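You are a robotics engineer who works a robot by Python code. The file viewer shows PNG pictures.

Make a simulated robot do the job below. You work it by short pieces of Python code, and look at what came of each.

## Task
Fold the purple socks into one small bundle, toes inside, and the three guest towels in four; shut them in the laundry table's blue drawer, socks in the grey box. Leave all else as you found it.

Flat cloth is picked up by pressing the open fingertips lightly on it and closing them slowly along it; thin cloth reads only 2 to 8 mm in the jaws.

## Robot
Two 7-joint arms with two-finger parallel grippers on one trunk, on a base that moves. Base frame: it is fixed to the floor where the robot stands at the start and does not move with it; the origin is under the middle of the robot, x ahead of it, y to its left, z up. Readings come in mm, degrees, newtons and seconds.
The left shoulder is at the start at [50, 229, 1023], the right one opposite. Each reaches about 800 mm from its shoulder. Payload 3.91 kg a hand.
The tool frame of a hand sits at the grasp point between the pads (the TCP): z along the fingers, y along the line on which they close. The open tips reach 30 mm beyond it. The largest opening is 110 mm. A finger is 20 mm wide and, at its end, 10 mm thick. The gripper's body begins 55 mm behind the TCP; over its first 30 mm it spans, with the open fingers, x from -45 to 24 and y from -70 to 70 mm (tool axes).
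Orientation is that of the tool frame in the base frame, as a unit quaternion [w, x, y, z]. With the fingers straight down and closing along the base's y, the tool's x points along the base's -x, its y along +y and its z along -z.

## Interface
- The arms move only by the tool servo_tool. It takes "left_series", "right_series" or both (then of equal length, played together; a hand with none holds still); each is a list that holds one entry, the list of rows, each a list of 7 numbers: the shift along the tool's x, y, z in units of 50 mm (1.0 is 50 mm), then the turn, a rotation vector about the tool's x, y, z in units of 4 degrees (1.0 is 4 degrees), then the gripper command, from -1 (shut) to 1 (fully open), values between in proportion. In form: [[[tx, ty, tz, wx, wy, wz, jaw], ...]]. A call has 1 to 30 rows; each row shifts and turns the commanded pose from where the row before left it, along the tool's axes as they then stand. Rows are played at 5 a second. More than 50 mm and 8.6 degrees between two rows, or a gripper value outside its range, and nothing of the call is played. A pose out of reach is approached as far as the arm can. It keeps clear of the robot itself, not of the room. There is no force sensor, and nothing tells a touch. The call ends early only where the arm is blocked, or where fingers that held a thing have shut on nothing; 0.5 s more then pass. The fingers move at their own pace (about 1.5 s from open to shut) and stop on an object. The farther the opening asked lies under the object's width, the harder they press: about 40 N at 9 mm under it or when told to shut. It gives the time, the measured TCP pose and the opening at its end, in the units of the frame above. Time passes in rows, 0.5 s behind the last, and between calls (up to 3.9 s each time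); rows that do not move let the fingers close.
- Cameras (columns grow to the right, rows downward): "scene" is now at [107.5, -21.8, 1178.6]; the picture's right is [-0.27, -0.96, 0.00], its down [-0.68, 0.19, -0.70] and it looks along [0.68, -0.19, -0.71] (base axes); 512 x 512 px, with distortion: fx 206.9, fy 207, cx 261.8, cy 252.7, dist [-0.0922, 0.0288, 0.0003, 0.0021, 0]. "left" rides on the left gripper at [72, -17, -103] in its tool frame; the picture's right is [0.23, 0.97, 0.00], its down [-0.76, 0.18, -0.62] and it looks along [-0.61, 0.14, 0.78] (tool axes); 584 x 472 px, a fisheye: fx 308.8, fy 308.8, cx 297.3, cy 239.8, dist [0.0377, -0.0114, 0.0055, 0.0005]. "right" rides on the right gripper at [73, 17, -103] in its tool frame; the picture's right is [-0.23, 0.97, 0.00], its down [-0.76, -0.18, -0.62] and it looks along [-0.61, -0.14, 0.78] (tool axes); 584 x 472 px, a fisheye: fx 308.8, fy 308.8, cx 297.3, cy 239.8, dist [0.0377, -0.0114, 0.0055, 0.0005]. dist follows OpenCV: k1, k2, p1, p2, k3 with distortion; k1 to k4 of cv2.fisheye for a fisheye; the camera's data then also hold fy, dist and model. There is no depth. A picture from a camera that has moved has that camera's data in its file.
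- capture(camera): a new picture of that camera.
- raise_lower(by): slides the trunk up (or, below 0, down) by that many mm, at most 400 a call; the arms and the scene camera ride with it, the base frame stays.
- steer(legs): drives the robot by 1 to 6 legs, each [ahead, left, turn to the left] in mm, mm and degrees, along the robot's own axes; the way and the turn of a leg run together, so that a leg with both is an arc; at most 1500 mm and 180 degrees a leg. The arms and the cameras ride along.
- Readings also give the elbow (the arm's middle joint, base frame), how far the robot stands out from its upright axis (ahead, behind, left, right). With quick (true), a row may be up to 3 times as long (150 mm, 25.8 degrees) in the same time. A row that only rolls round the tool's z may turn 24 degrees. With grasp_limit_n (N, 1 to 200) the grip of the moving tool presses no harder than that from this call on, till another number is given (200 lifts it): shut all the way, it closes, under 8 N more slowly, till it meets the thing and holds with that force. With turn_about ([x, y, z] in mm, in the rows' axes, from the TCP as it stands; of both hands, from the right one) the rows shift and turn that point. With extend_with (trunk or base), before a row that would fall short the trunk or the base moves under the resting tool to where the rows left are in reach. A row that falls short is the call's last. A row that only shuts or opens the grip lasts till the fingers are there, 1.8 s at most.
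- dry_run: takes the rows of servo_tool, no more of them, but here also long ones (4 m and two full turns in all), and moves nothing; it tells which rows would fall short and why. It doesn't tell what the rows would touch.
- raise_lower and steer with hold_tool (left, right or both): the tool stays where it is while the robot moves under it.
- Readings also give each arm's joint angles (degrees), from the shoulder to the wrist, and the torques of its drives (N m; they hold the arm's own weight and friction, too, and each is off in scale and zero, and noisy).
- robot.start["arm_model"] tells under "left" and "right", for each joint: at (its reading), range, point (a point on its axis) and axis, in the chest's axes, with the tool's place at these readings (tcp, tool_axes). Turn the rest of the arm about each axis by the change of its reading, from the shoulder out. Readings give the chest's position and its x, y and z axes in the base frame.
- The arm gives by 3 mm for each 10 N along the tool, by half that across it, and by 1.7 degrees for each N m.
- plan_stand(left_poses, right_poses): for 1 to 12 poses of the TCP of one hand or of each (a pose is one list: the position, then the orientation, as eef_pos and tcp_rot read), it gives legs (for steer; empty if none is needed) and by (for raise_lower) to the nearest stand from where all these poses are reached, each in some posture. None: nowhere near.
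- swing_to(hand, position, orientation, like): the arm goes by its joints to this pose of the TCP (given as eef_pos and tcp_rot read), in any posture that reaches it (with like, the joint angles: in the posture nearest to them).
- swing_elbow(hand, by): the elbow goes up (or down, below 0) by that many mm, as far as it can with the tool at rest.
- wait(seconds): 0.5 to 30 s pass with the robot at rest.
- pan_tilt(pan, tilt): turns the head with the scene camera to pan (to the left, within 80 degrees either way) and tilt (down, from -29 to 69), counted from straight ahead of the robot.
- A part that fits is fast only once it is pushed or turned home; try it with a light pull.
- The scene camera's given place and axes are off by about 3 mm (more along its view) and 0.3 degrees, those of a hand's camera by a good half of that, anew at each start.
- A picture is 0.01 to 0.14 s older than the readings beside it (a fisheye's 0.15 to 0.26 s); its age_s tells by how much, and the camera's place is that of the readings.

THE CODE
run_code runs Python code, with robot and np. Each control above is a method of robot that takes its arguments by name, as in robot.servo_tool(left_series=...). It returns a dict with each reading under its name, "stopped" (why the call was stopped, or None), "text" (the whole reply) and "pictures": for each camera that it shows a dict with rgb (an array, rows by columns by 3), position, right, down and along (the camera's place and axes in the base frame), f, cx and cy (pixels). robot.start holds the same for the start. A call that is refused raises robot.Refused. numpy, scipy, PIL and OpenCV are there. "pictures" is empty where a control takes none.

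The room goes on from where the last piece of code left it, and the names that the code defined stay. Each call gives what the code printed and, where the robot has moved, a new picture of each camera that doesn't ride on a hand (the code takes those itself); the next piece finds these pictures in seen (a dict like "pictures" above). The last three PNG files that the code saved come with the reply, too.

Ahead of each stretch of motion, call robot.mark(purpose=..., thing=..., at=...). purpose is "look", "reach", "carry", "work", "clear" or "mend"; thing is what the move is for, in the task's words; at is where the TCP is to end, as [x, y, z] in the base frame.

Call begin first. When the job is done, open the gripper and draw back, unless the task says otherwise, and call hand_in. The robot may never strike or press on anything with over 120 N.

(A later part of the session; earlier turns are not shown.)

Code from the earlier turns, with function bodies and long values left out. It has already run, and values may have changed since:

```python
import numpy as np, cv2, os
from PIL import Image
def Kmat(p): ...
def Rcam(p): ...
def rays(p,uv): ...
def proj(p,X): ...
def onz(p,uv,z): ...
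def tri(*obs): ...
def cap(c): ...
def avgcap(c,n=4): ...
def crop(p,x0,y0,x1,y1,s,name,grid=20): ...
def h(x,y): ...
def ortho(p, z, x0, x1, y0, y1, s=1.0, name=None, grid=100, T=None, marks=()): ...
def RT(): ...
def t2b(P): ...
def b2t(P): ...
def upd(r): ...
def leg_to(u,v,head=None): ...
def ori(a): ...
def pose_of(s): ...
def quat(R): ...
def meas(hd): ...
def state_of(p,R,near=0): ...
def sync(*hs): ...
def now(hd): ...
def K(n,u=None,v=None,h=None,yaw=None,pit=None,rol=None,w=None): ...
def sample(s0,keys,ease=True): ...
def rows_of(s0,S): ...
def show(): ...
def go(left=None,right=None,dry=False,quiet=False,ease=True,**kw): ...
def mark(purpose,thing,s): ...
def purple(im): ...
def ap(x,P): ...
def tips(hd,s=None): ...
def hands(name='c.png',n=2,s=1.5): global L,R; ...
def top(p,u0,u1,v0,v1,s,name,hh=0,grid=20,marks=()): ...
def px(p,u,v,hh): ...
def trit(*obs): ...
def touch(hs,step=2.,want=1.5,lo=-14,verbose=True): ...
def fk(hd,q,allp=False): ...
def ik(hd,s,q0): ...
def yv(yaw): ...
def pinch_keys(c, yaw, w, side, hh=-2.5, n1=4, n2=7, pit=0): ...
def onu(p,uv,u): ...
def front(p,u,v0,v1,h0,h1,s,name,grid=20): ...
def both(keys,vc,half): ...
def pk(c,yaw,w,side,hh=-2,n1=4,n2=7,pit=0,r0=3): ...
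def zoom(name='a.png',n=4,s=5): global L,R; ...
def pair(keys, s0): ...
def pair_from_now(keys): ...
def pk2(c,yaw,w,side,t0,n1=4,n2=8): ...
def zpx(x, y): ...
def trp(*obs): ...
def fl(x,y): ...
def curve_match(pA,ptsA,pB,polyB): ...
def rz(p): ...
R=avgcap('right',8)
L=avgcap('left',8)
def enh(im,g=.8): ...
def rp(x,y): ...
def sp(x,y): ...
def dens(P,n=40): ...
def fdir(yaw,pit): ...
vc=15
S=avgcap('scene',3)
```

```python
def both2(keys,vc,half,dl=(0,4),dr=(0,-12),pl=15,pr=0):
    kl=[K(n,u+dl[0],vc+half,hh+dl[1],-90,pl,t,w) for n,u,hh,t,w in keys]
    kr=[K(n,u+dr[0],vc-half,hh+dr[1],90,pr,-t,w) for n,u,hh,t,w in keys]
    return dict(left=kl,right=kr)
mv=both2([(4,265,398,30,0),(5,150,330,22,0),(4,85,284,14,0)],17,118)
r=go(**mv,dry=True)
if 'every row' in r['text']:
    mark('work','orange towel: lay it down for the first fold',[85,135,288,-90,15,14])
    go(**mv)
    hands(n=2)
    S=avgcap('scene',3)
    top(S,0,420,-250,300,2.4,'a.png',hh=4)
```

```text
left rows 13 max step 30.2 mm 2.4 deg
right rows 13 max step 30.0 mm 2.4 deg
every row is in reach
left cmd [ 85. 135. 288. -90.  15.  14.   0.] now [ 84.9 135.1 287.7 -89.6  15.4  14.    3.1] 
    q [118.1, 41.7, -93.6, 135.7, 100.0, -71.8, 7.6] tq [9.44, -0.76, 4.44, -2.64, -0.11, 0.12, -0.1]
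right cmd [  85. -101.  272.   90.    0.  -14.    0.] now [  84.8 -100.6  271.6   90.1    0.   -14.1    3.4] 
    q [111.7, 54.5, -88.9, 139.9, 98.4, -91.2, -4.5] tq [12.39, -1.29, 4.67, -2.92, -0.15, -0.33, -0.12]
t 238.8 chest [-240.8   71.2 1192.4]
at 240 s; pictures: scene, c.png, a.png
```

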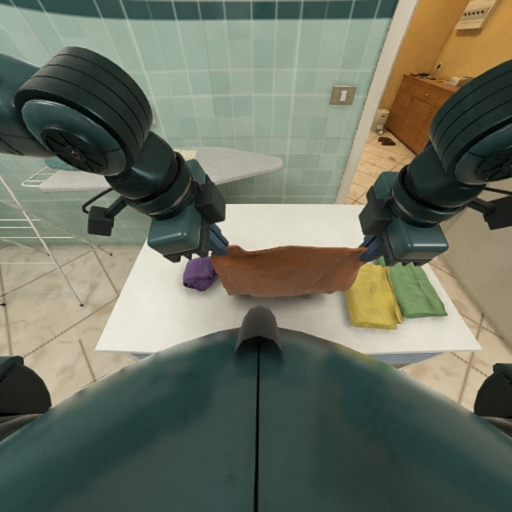

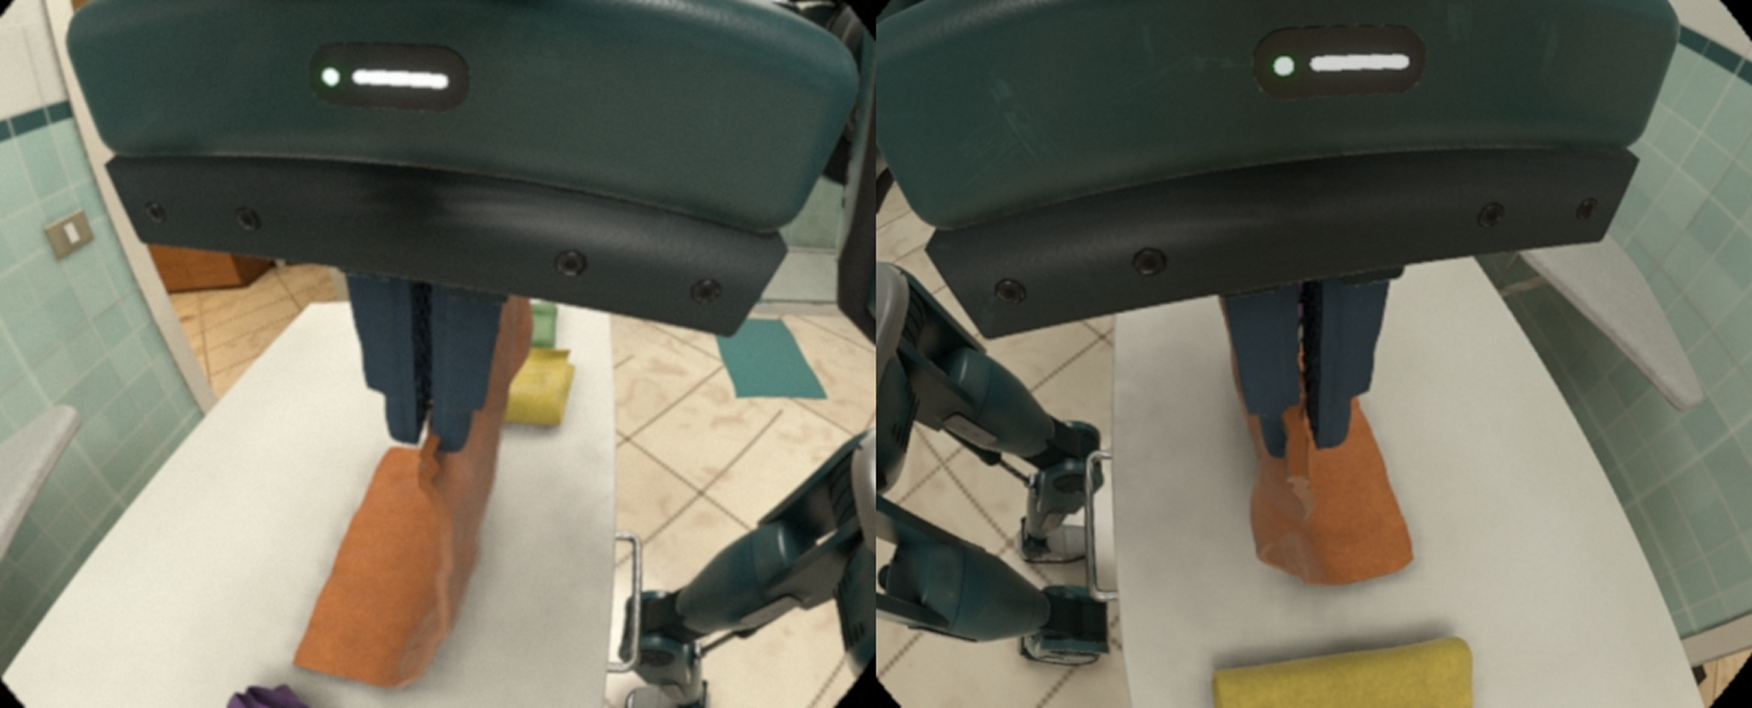

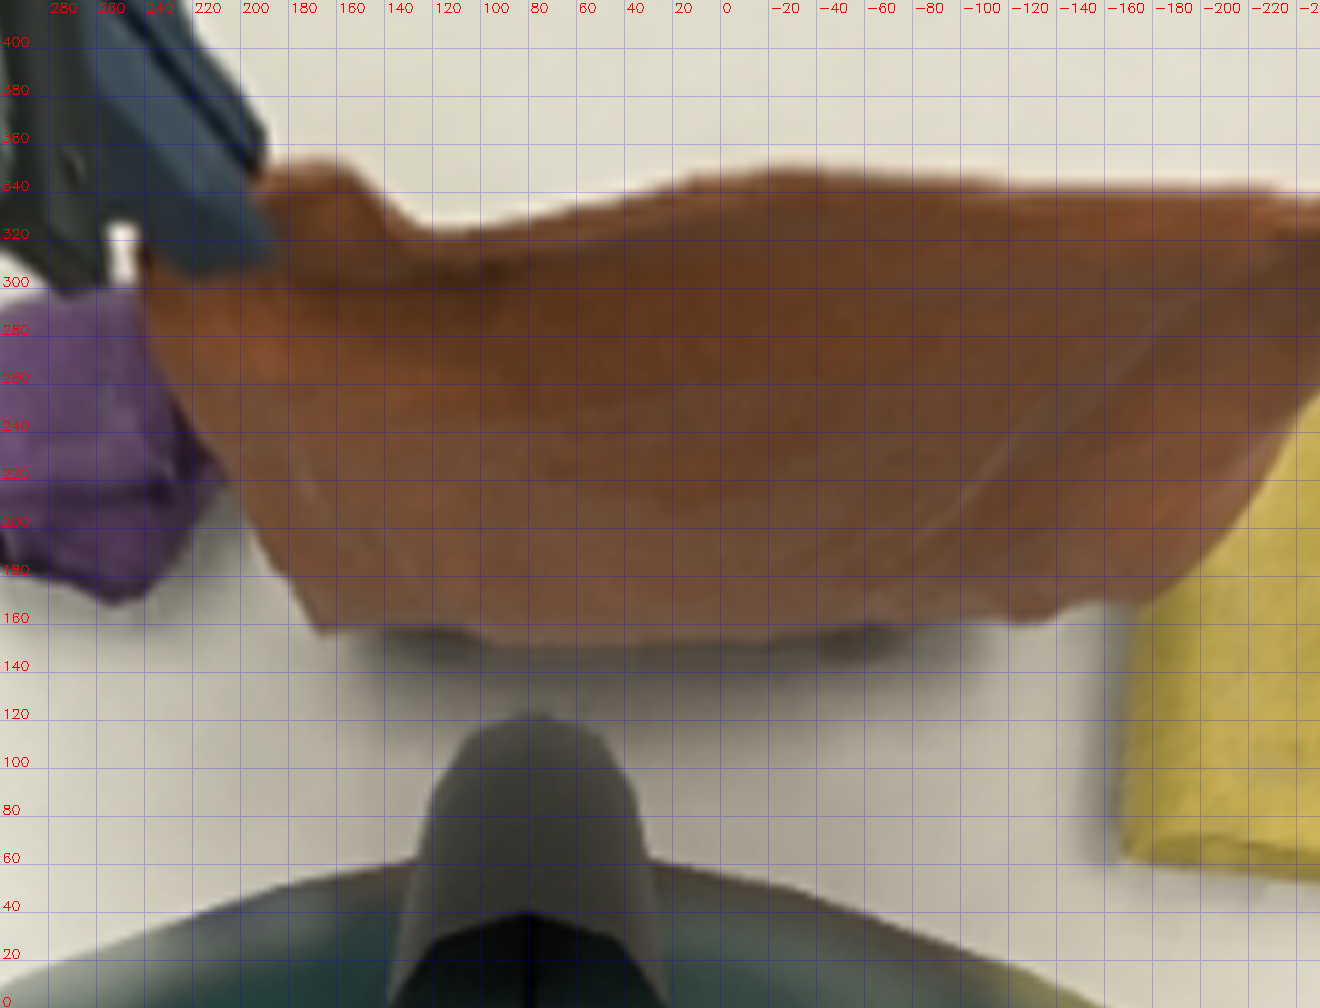

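```python
top(L,-60,360,-200,260,2.4,'a.png',hh=4)
top(R,-60,360,-200,260,2.4,'b.png',hh=4)
# drawer handle, seen by both hand cameras
def fr(x,y): return (583-(x-876)/1.5,471-y/1.5)
print('handle left bend',trp((L,fl(635,665)),(R,fr(1089,459))))
print('handle right bend',trp((L,fl(637,540)),(R,fr(1093,594))))
```

```text
handle left bend (array([-42. ,  78.6, -92.7]), array([0.9, 0.9]))
handle right bend (array([-40.7, -75. , -95.6]), array([0., 0.]))
at 240 s; pictures: a.png, b.png
```

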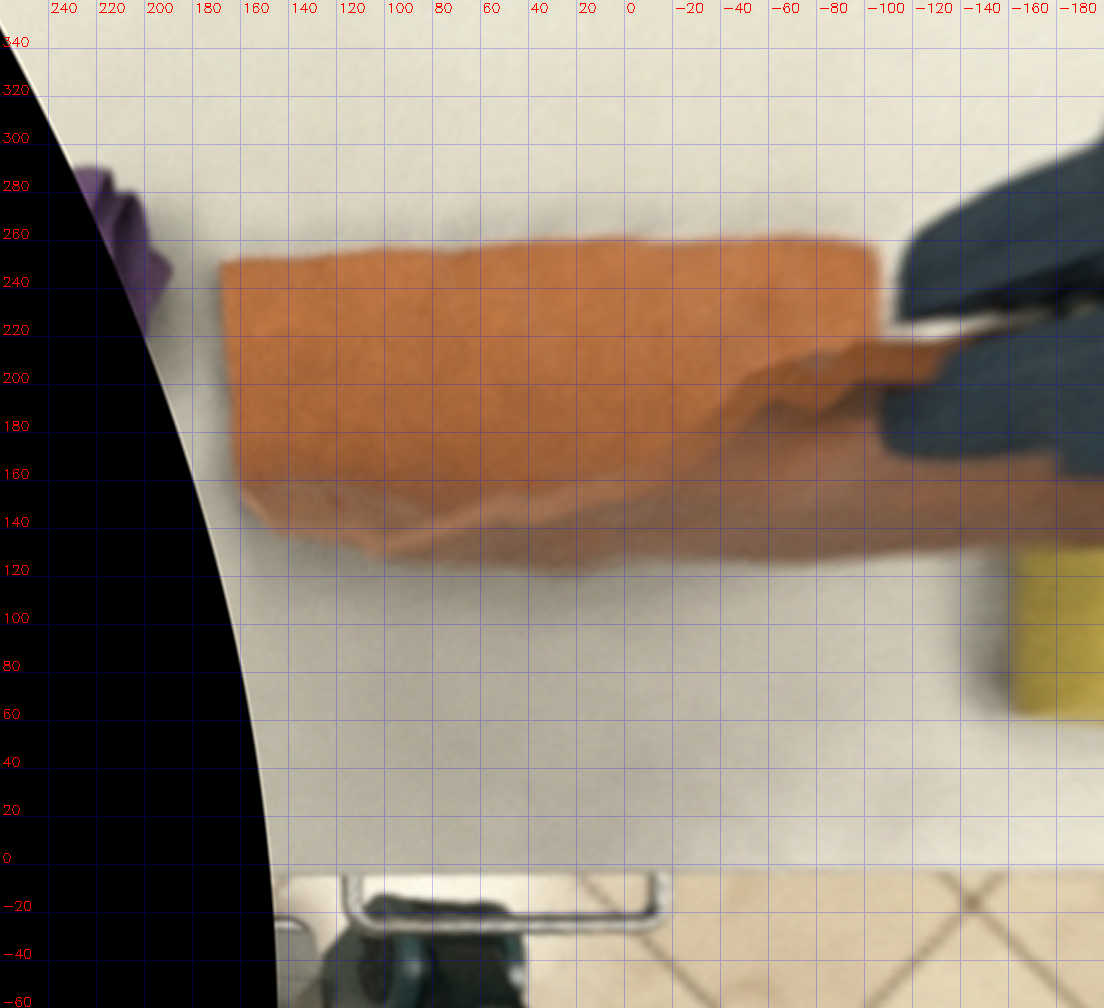

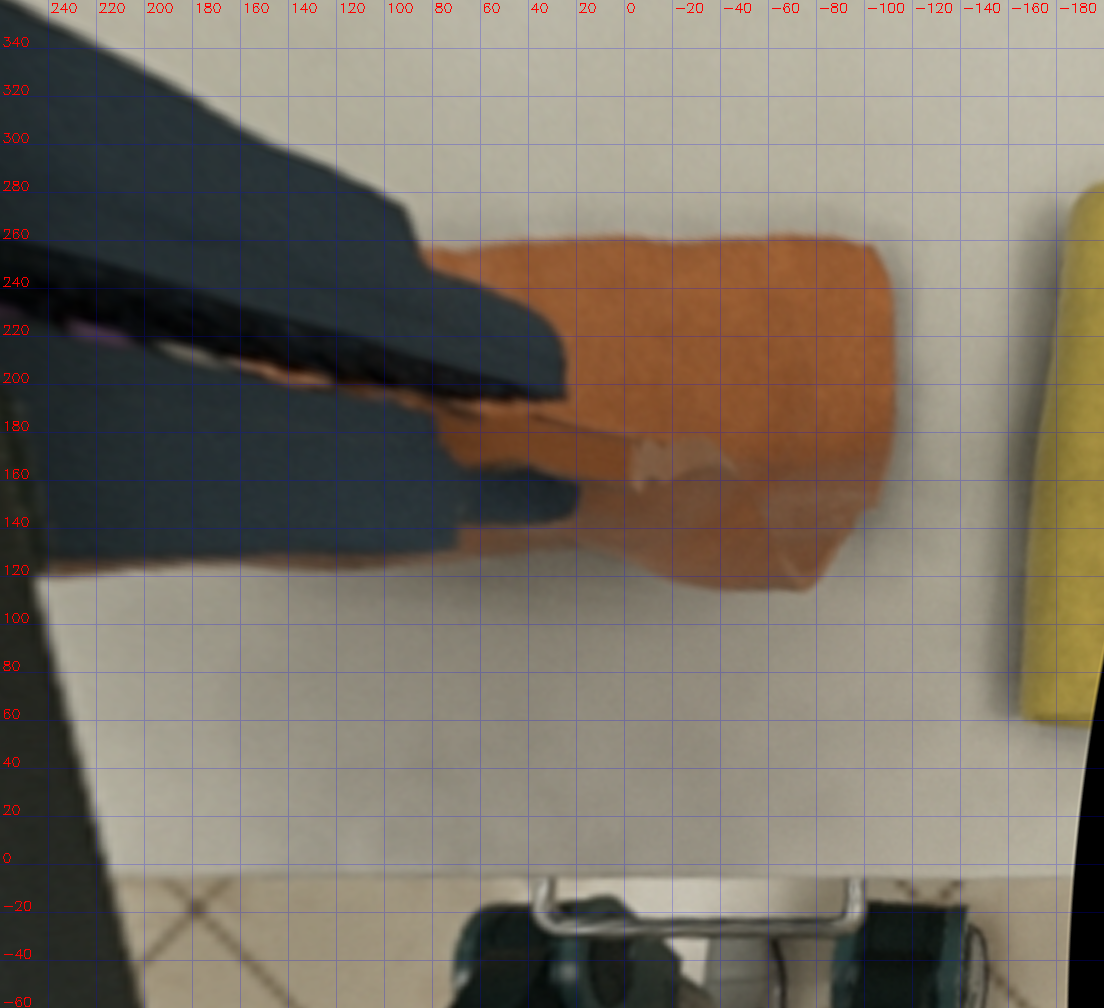

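```python
kl=[K(5,42,140,204,-90,13,6,0),K(5,135,145,128,-86,10,-8,0),K(5,212,148,42,-80,6,-24,0)]
kr=[K(5,42,-96,188,90,0,-6,0),K(5,128,-91,117,90,0,8,0),K(5,202,-88,40,90,0,24,0)]
r=go(left=kl,right=kr,dry=True)
if 'every row' in r['text']:
    mark('work','orange towel: first fold',[212,148,42,-80,6,-24])
    go(left=kl,right=kr)
    hands(n=2)
    S=avgcap('scene',3)
    top(S,0,340,-200,260,2.4,'a.png',hh=4)
    a=top(L,140,320,60,240,4,'b.png',hh=4); a=np.array(Image.open('b.png'))
    top(R,140,320,-180,0,4,'b.png',hh=4); b=np.array(Image.open('b.png'))
    Image.fromarray(np.hstack([a,b])).save('b.png')
```

```text
left rows 15 max step 30.0 mm 4.0 deg
right rows 15 max step 28.0 mm 3.8 deg
right hand would fall short: row 3, 4 (row 3: joint 4 at its end (1 is at the shoulder); short by 12.0 mm and 1.0 degrees; another posture of the arm reaches the last pose; with extend_with the robot looks for a place from which the rows are in reach)
at 240 s; pictures: scene
```

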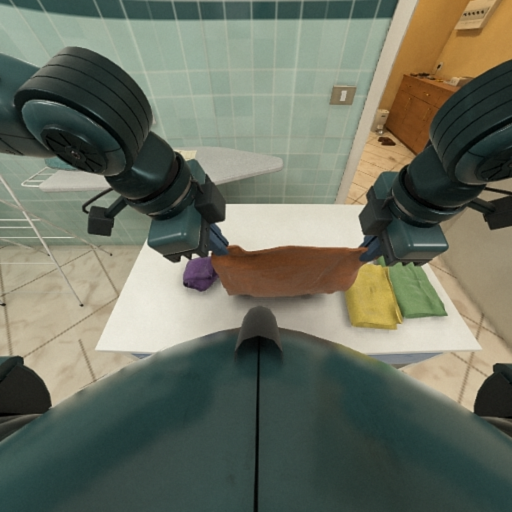

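```python
kl=[K(5,50,140,204,-90,13,0,0),K(5,135,145,128,-86,10,-10,0),K(5,212,148,42,-80,6,-24,0)]
kr=[K(5,50,-96,188,90,0,0,0),K(5,128,-91,117,90,0,10,0),K(5,202,-88,40,90,0,24,0)]
r=go(left=kl,right=kr,dry=True)
def two(pa,ra,pb,rb,s,name,hh=4):
    top(pa,*ra,s,name,hh=hh); a=np.array(Image.open(name))
    top(pb,*rb,s,name,hh=hh); b=np.array(Image.open(name))
    Image.fromarray(np.hstack([a,b])).save(name)
if 'every row' in r['text']:
    mark('work','orange towel: first fold',[212,148,42,-80,6,-24])
    go(left=kl,right=kr)
    hands(n=2)
    S=avgcap('scene',3)
    top(S,0,340,-200,260,2.4,'a.png',hh=4)
    two(L,(140,320,60,240),R,(140,320,-180,0),4,'b.png')
```

```text
left rows 15 max step 28.8 mm 3.6 deg
right rows 15 max step 26.9 mm 3.3 deg
every row is in reach
left cmd [212. 148.  42. -80.   6. -24.   0.] now [212.3 147.7  41.9 -79.8   6.3 -23.6   2.8] 
    q [81.4, 20.4, -105.5, 69.9, 112.7, -77.9, -37.3] tq [15.24, 0.13, 5.1, -0.24, 0.37, -0.29, -0.05]
right cmd [202. -88.  40.  90.   0.  24.   0.] now [201.9 -87.5  39.7  90.2  -0.1  24.    3.4] 
    q [79.7, 27.7, -102.6, 74.1, 103.2, -87.6, -45.4] tq [21.75, 0.95, 5.35, 0.28, 0.07, -0.43, -0.05]
t 243.0 chest [-240.9   71.4 1195.3]
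at 243 s; pictures: scene, c.png, a.png, b.png
```

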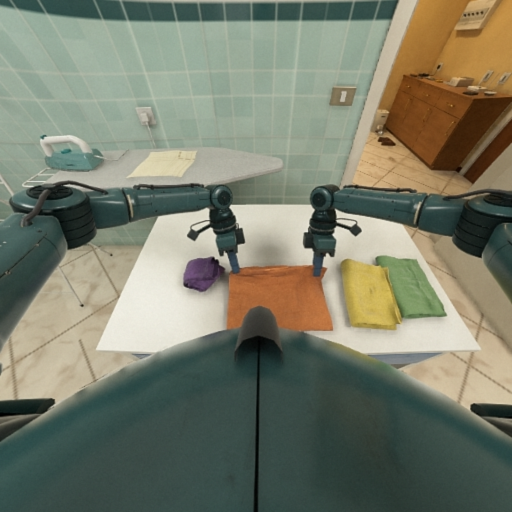

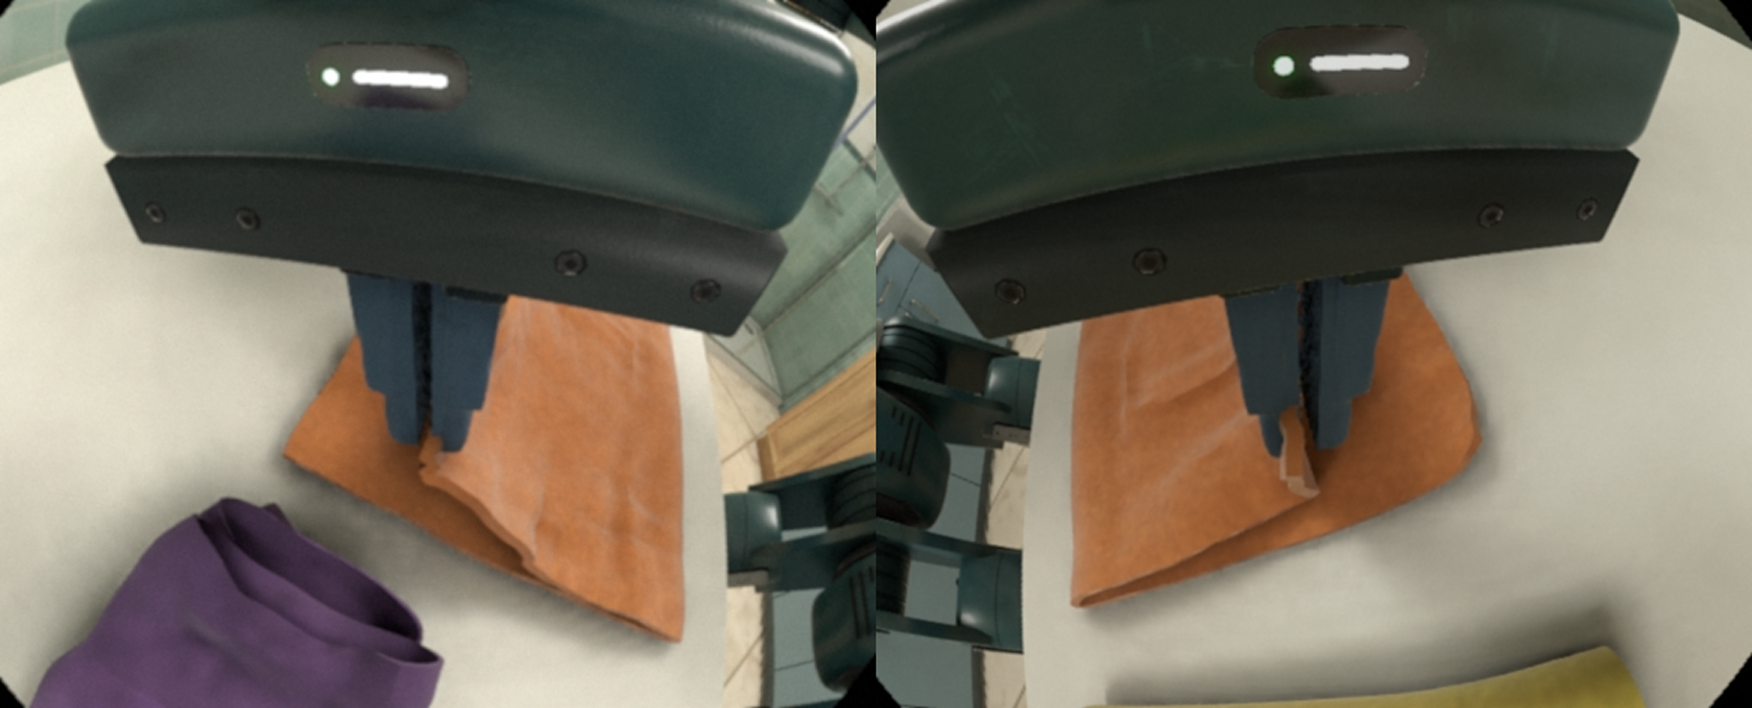

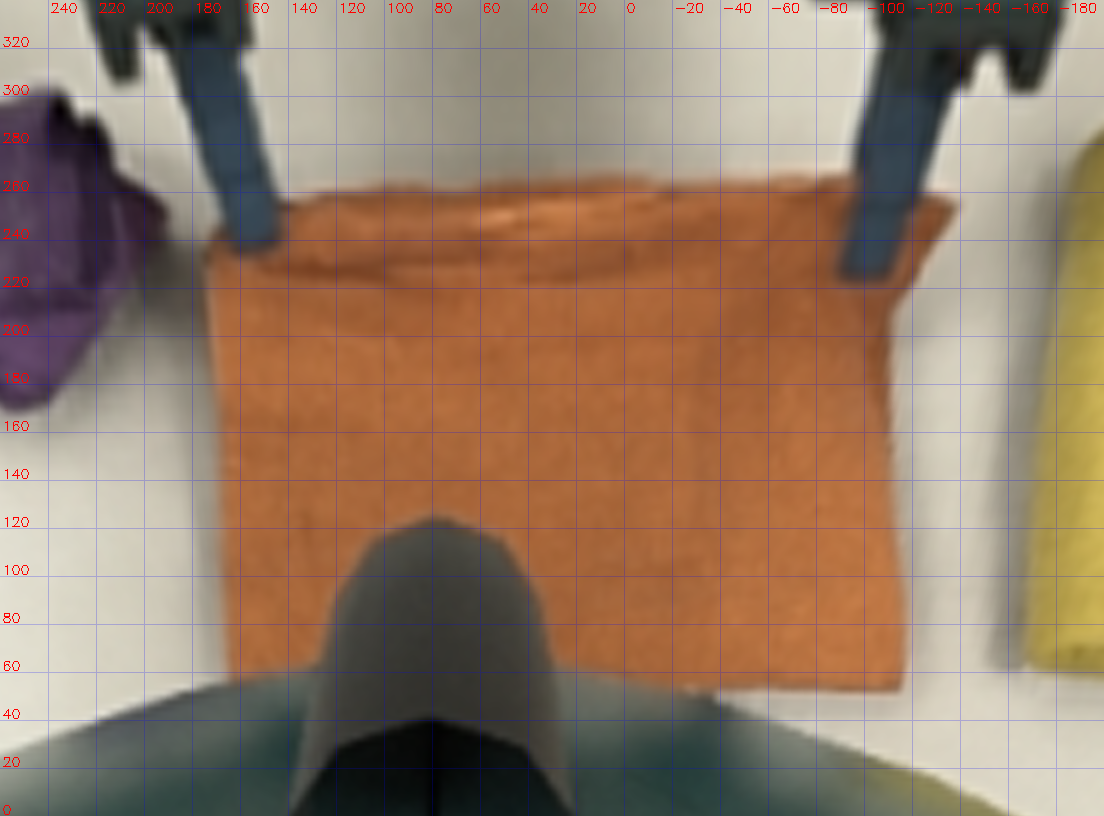

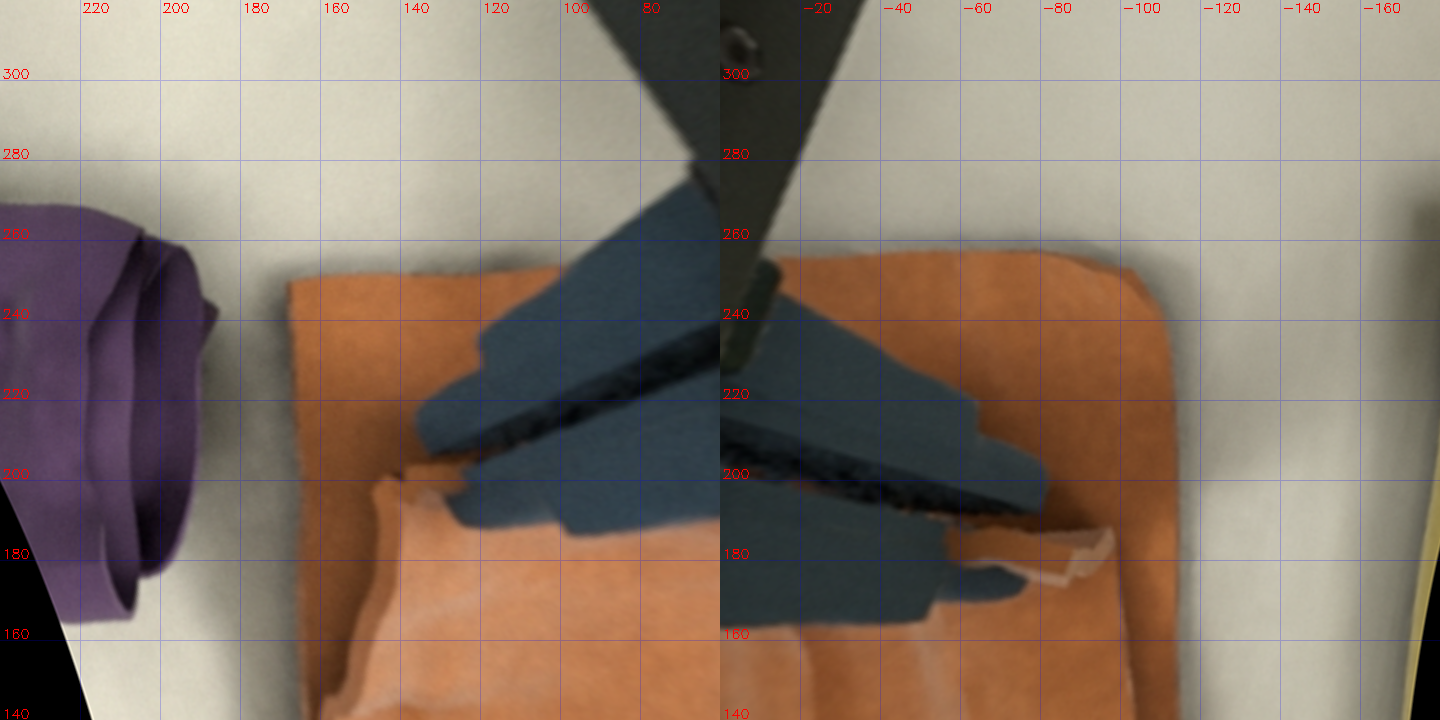

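```python
kl=[K(4,236,153,14,-78,3,-32,0),K(4,249,153,17,w=28)]
kr=[K(4,224,-88,13,90,0,32,0),K(4,238,-88,16,w=28)]
r=go(left=kl,right=kr,dry=True)
if 'every row' in r['text']:
    mark('work','orange towel: first fold',[249,153,17,-78,3,-32])
    go(left=kl,right=kr)
    hands(n=2)
    S=avgcap('scene',3)
    top(S,0,340,-200,260,2.4,'a.png',hh=4)
    zoom('b.png')
```

```text
left rows 8 max step 12.9 mm 2.9 deg
right rows 8 max step 12.2 mm 2.7 deg
every row is in reach
left cmd [249. 153.  17. -78.   3. -32.  28.] now [249.3 152.9  16.7 -78.    3.  -32.   27.9] 
    q [74.8, 5.1, -103.8, 33.6, 116.7, -92.3, -53.0] tq [16.69, 0.05, 2.83, 0.06, 0.34, -0.3, -0.04]
right cmd [238. -88.  16.  90.   0.  32.  28.] now [237.5 -86.9  15.9  90.2  -0.   32.   27.9] 
    q [74.7, 13.7, -101.5, 42.9, 106.4, -96.9, -61.6] tq [23.25, -0.19, 3.63, -0.45, 0.1, -0.62, -0.04]
t 245.1 chest [-240.7   71.5 1195.3]
at 245 s; pictures: scene, c.png, a.png, b.png
```

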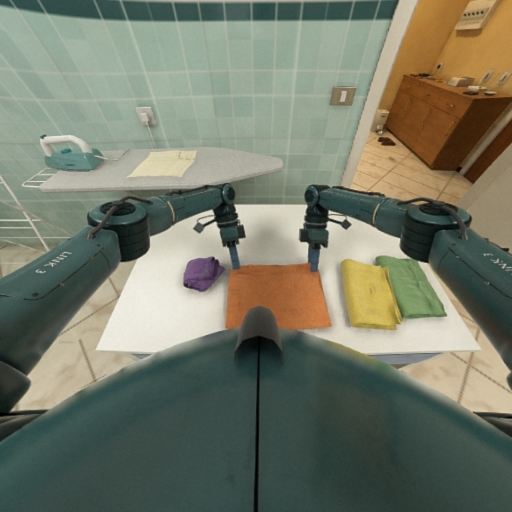

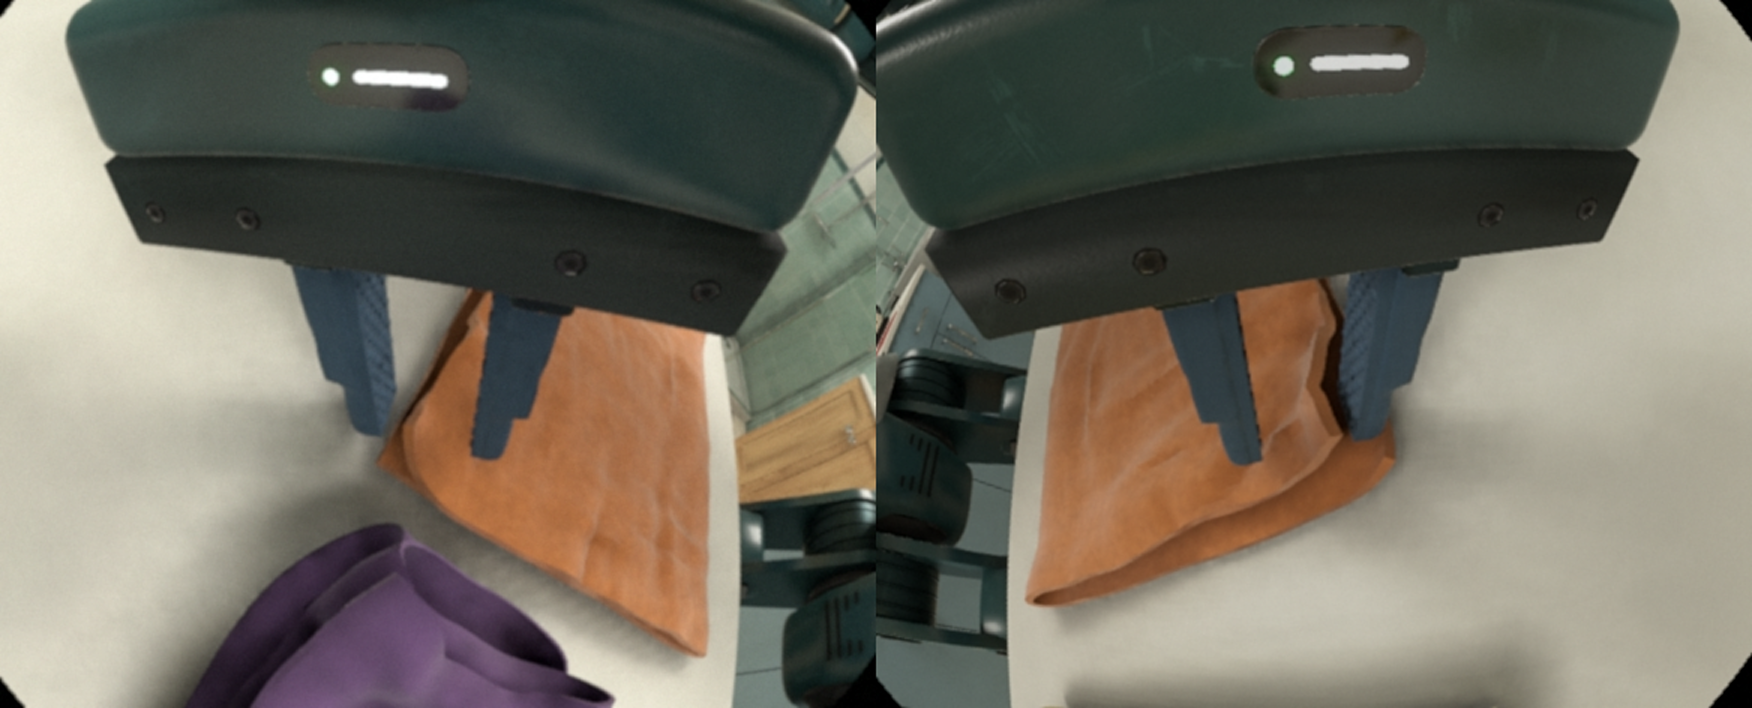

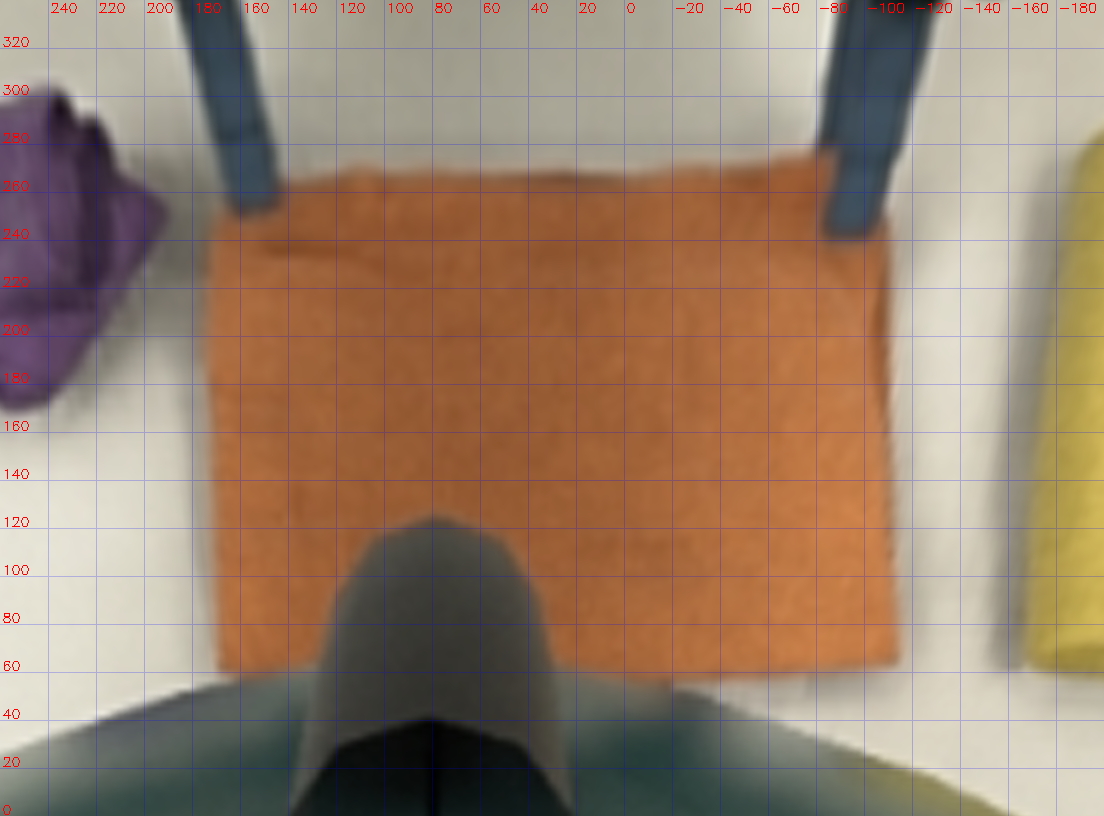

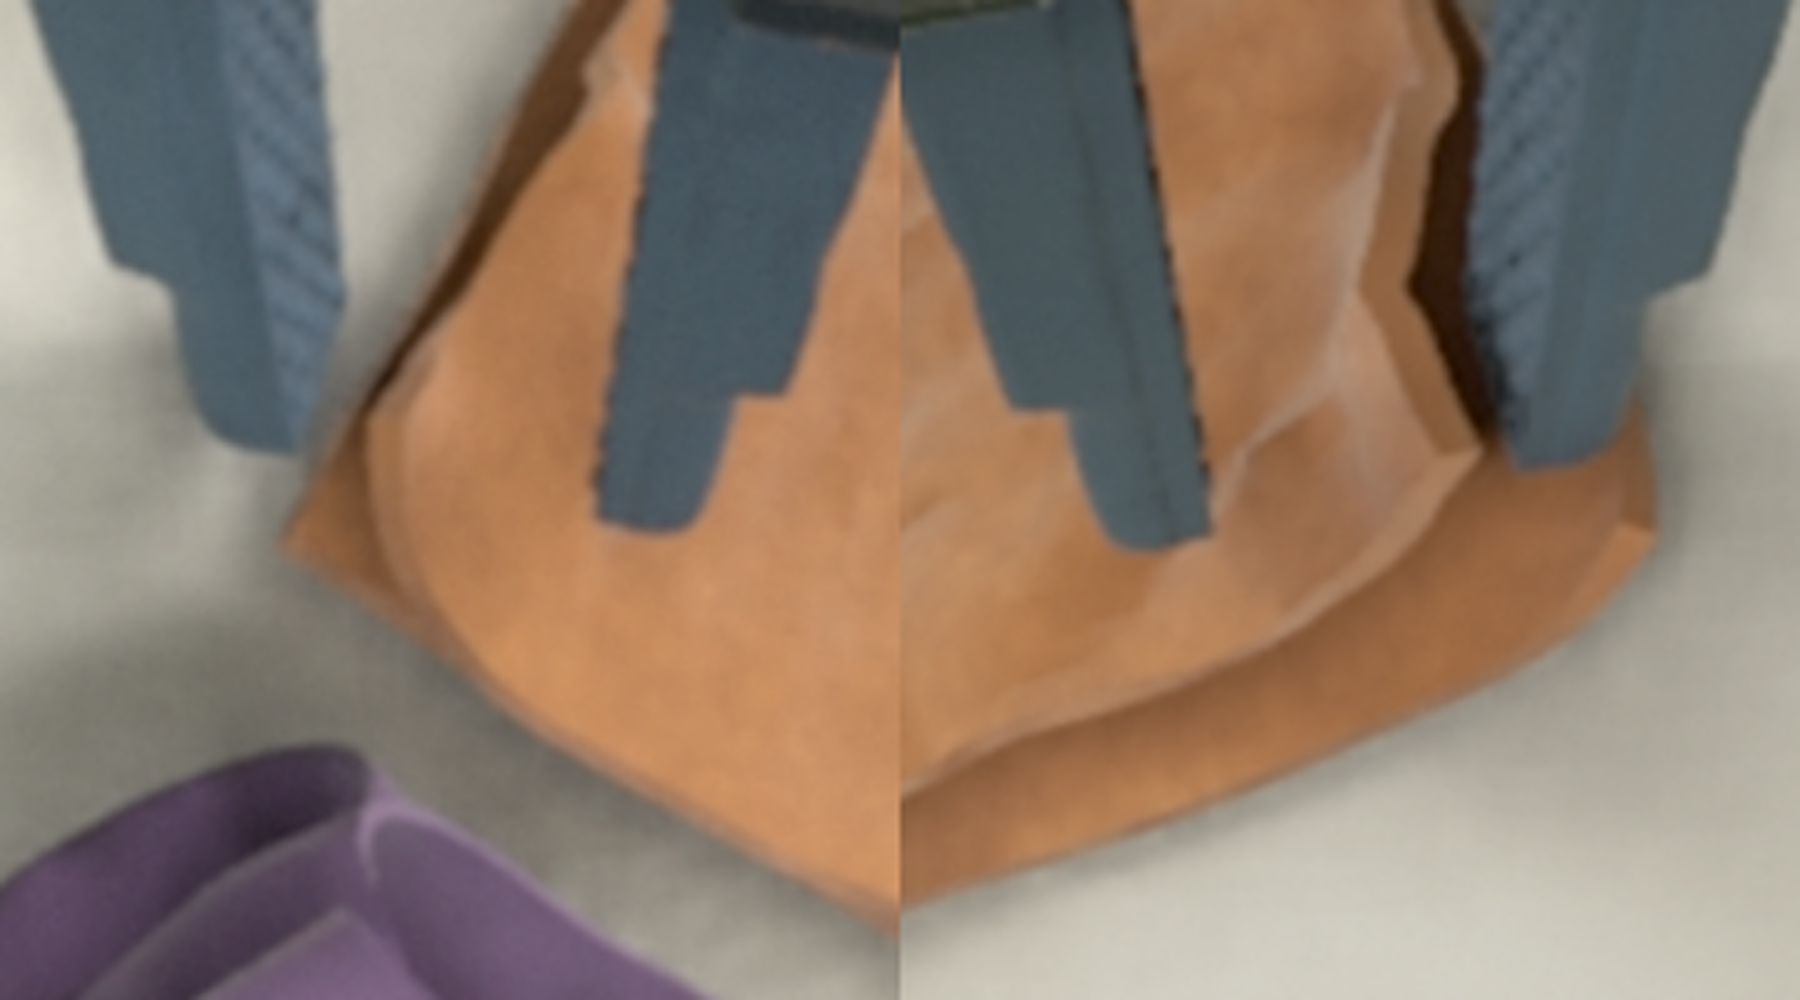

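```python
kl=[K(4,266,150,26,-70,2,-20,30),K(5,255,150,62,-38,0,-10,40),K(9,232,158,52,0,0,-5,42)]
kr=[K(4,266,-94,13,88,0,6,28),K(3,262,-80,45,72,0,0,34),K(6,130,30,75,32,0,-3,46),K(5,72,159,52,0,0,-6,48)]
r=go(left=kl,right=kr,dry=True)
if 'every row' in r['text']:
    mark('reach','orange towel: left edge for the second fold',[232,158,52,0,0,-5])
    go(left=kl,right=kr)
    hands(n=3)
    S=avgcap('scene',3)
    top(S,0,340,-200,260,2.4,'a.png',hh=4)
    two(L,(150,310,80,240),R,(0,160,80,240),5,'b.png')
```

```text
left rows 18 max step 10.9 mm 7.9 deg
right rows 18 max step 36.5 mm 7.8 deg
every row is in reach
left cmd [232. 158.  52.  -0.   0.  -5.  42.] now [232.  157.9  51.8  -0.2   0.   -5.2  40.9] 
    q [96.6, 23.0, -122.1, 90.8, 99.2, -56.0, 62.7] tq [14.52, 0.77, 5.27, -0.92, 0.1, 0.06, -0.11]
right cmd [ 72. 159.  52.   0.   0.  -6.  48.] now [ 71.4 160.1  51.6   0.    0.3  -6.1  45.9] 
    q [80.8, -6.0, -104.3, 93.6, 80.7, -83.5, 101.7] tq [15.83, -0.96, 6.03, 1.08, -0.11, -0.15, -0.13]
t 249.2 chest [-240.9   71.1 1192.8]
at 249 s; pictures: scene, c.png, a.png, b.png
```

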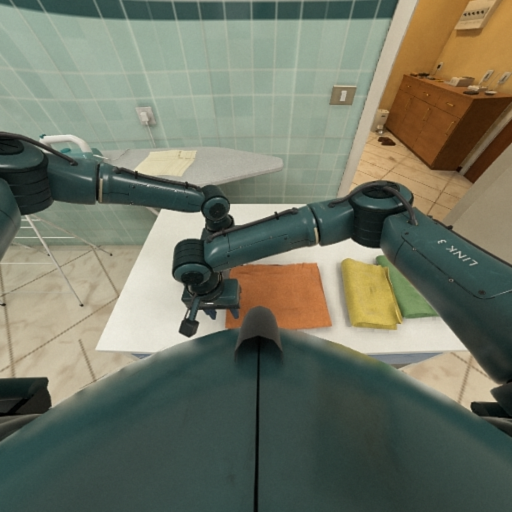

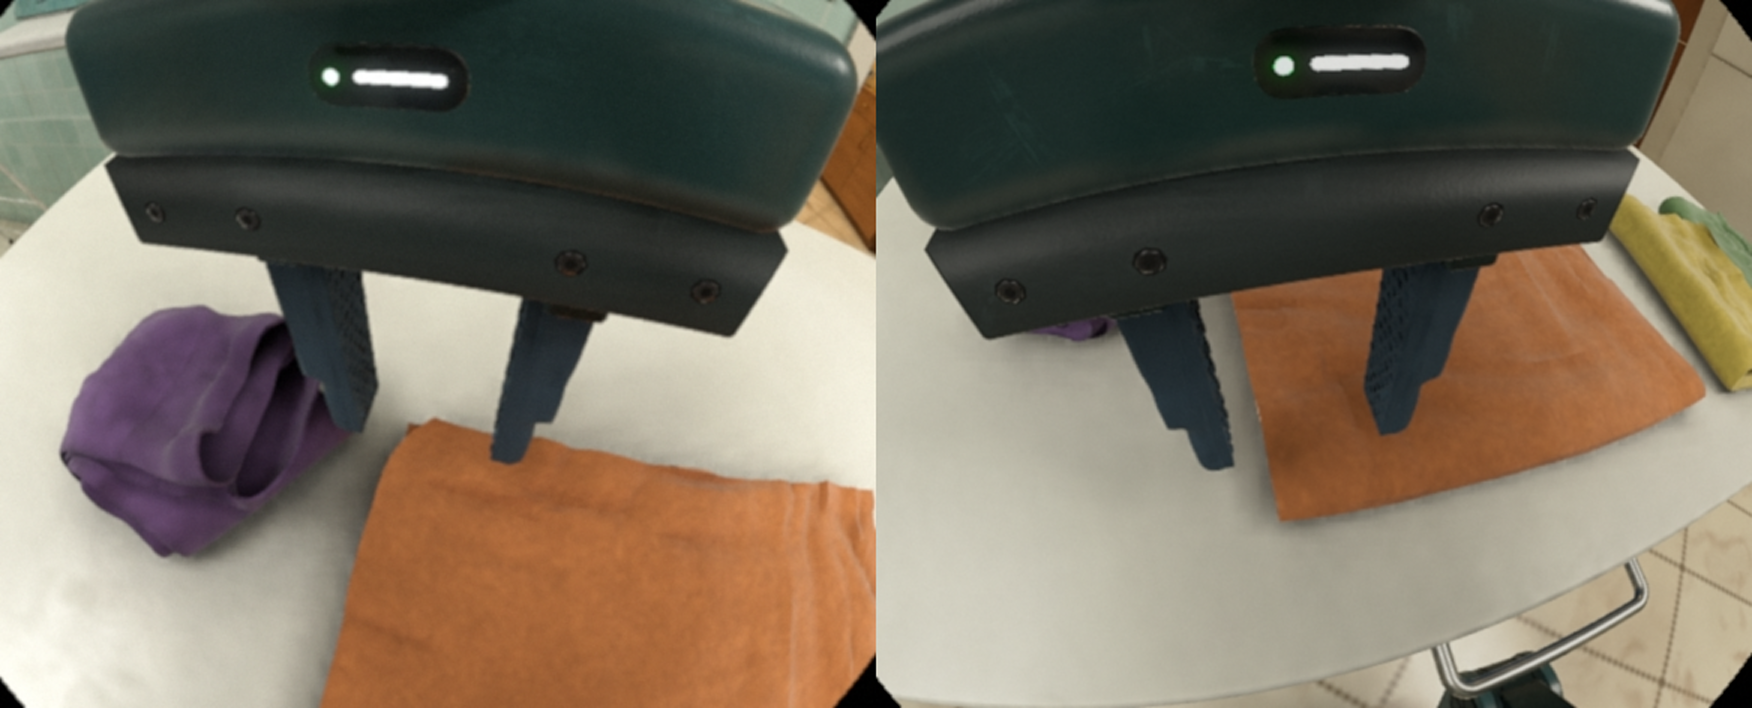

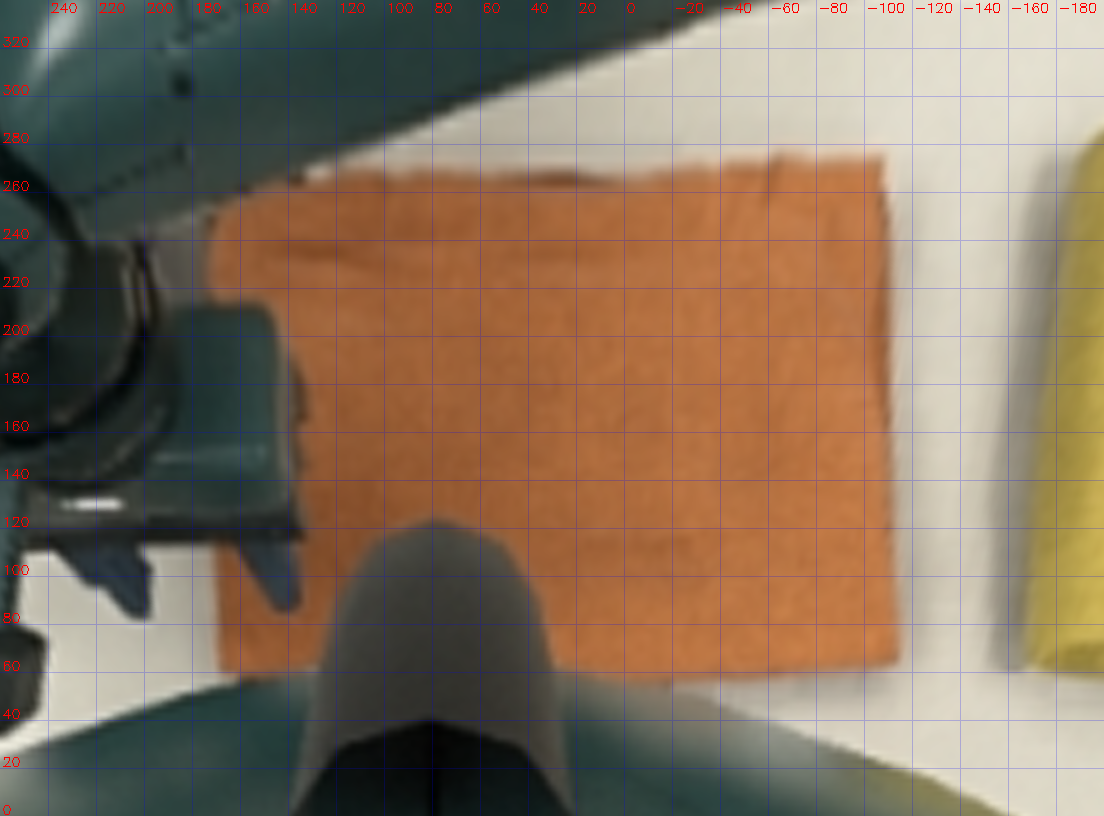

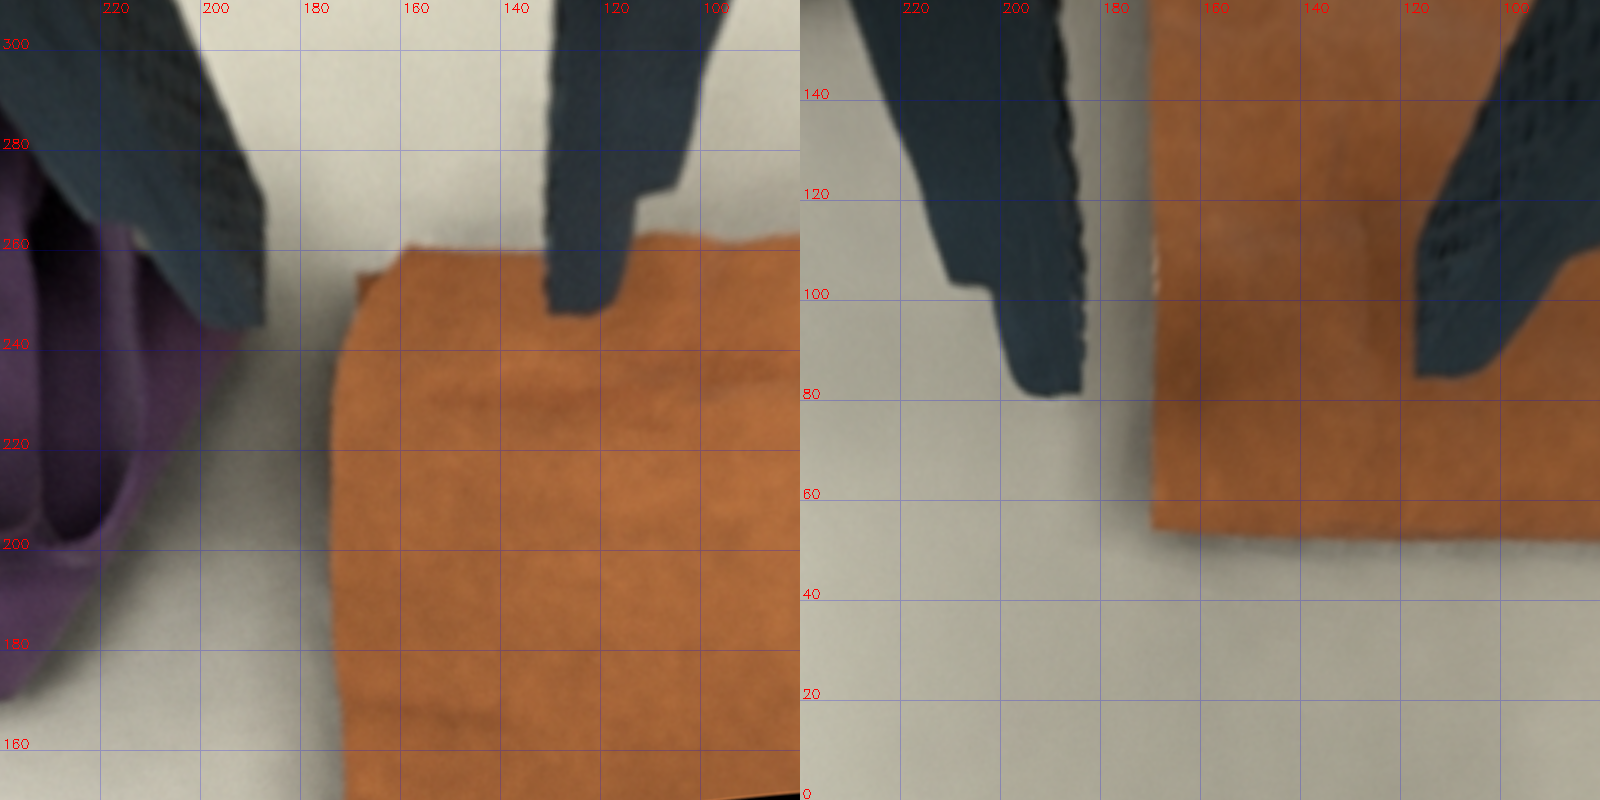

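```python
kl=pk2((231,156),0,46,-1,2.0)
kr=pk2((70,158),0,48,-1,1.0)
r=go(left=kl,right=kr,dry=True)
if 'every row' in r['text']:
    mark('reach','orange towel: left edge for the second fold',[231,135,1,0,0,-11])
    go(left=kl,right=kr)
    hands(n=2)
    zoom('b.png')
```

```text
left rows 14 max step 16.6 mm 0.9 deg
right rows 14 max step 16.9 mm 0.9 deg
every row is in reach
left cmd [231.  135.    0.5   0.    0.  -11.    0. ] now [232.1 135.8   3.8  -0.1   0.2 -10.9   7.8] 
    q [89.0, 21.5, -121.6, 85.9, 97.7, -48.2, 60.4] tq [10.85, -0.67, 3.79, -0.46, 0.07, 0.45, -0.09]
right cmd [ 70.  136.   -0.5   0.    0.  -11.    0. ] now [ 69.6 139.2   4.4   0.1   0.2 -10.7   6.2] 
    q [76.3, -6.6, -109.4, 89.8, 77.6, -83.2, 100.4] tq [10.71, 0.63, 0.86, 0.47, 0.21, -0.46, -0.12]
t 252.1 chest [-242.2   71.5 1193.1]
at 252 s; pictures: scene, c.png, b.png
```

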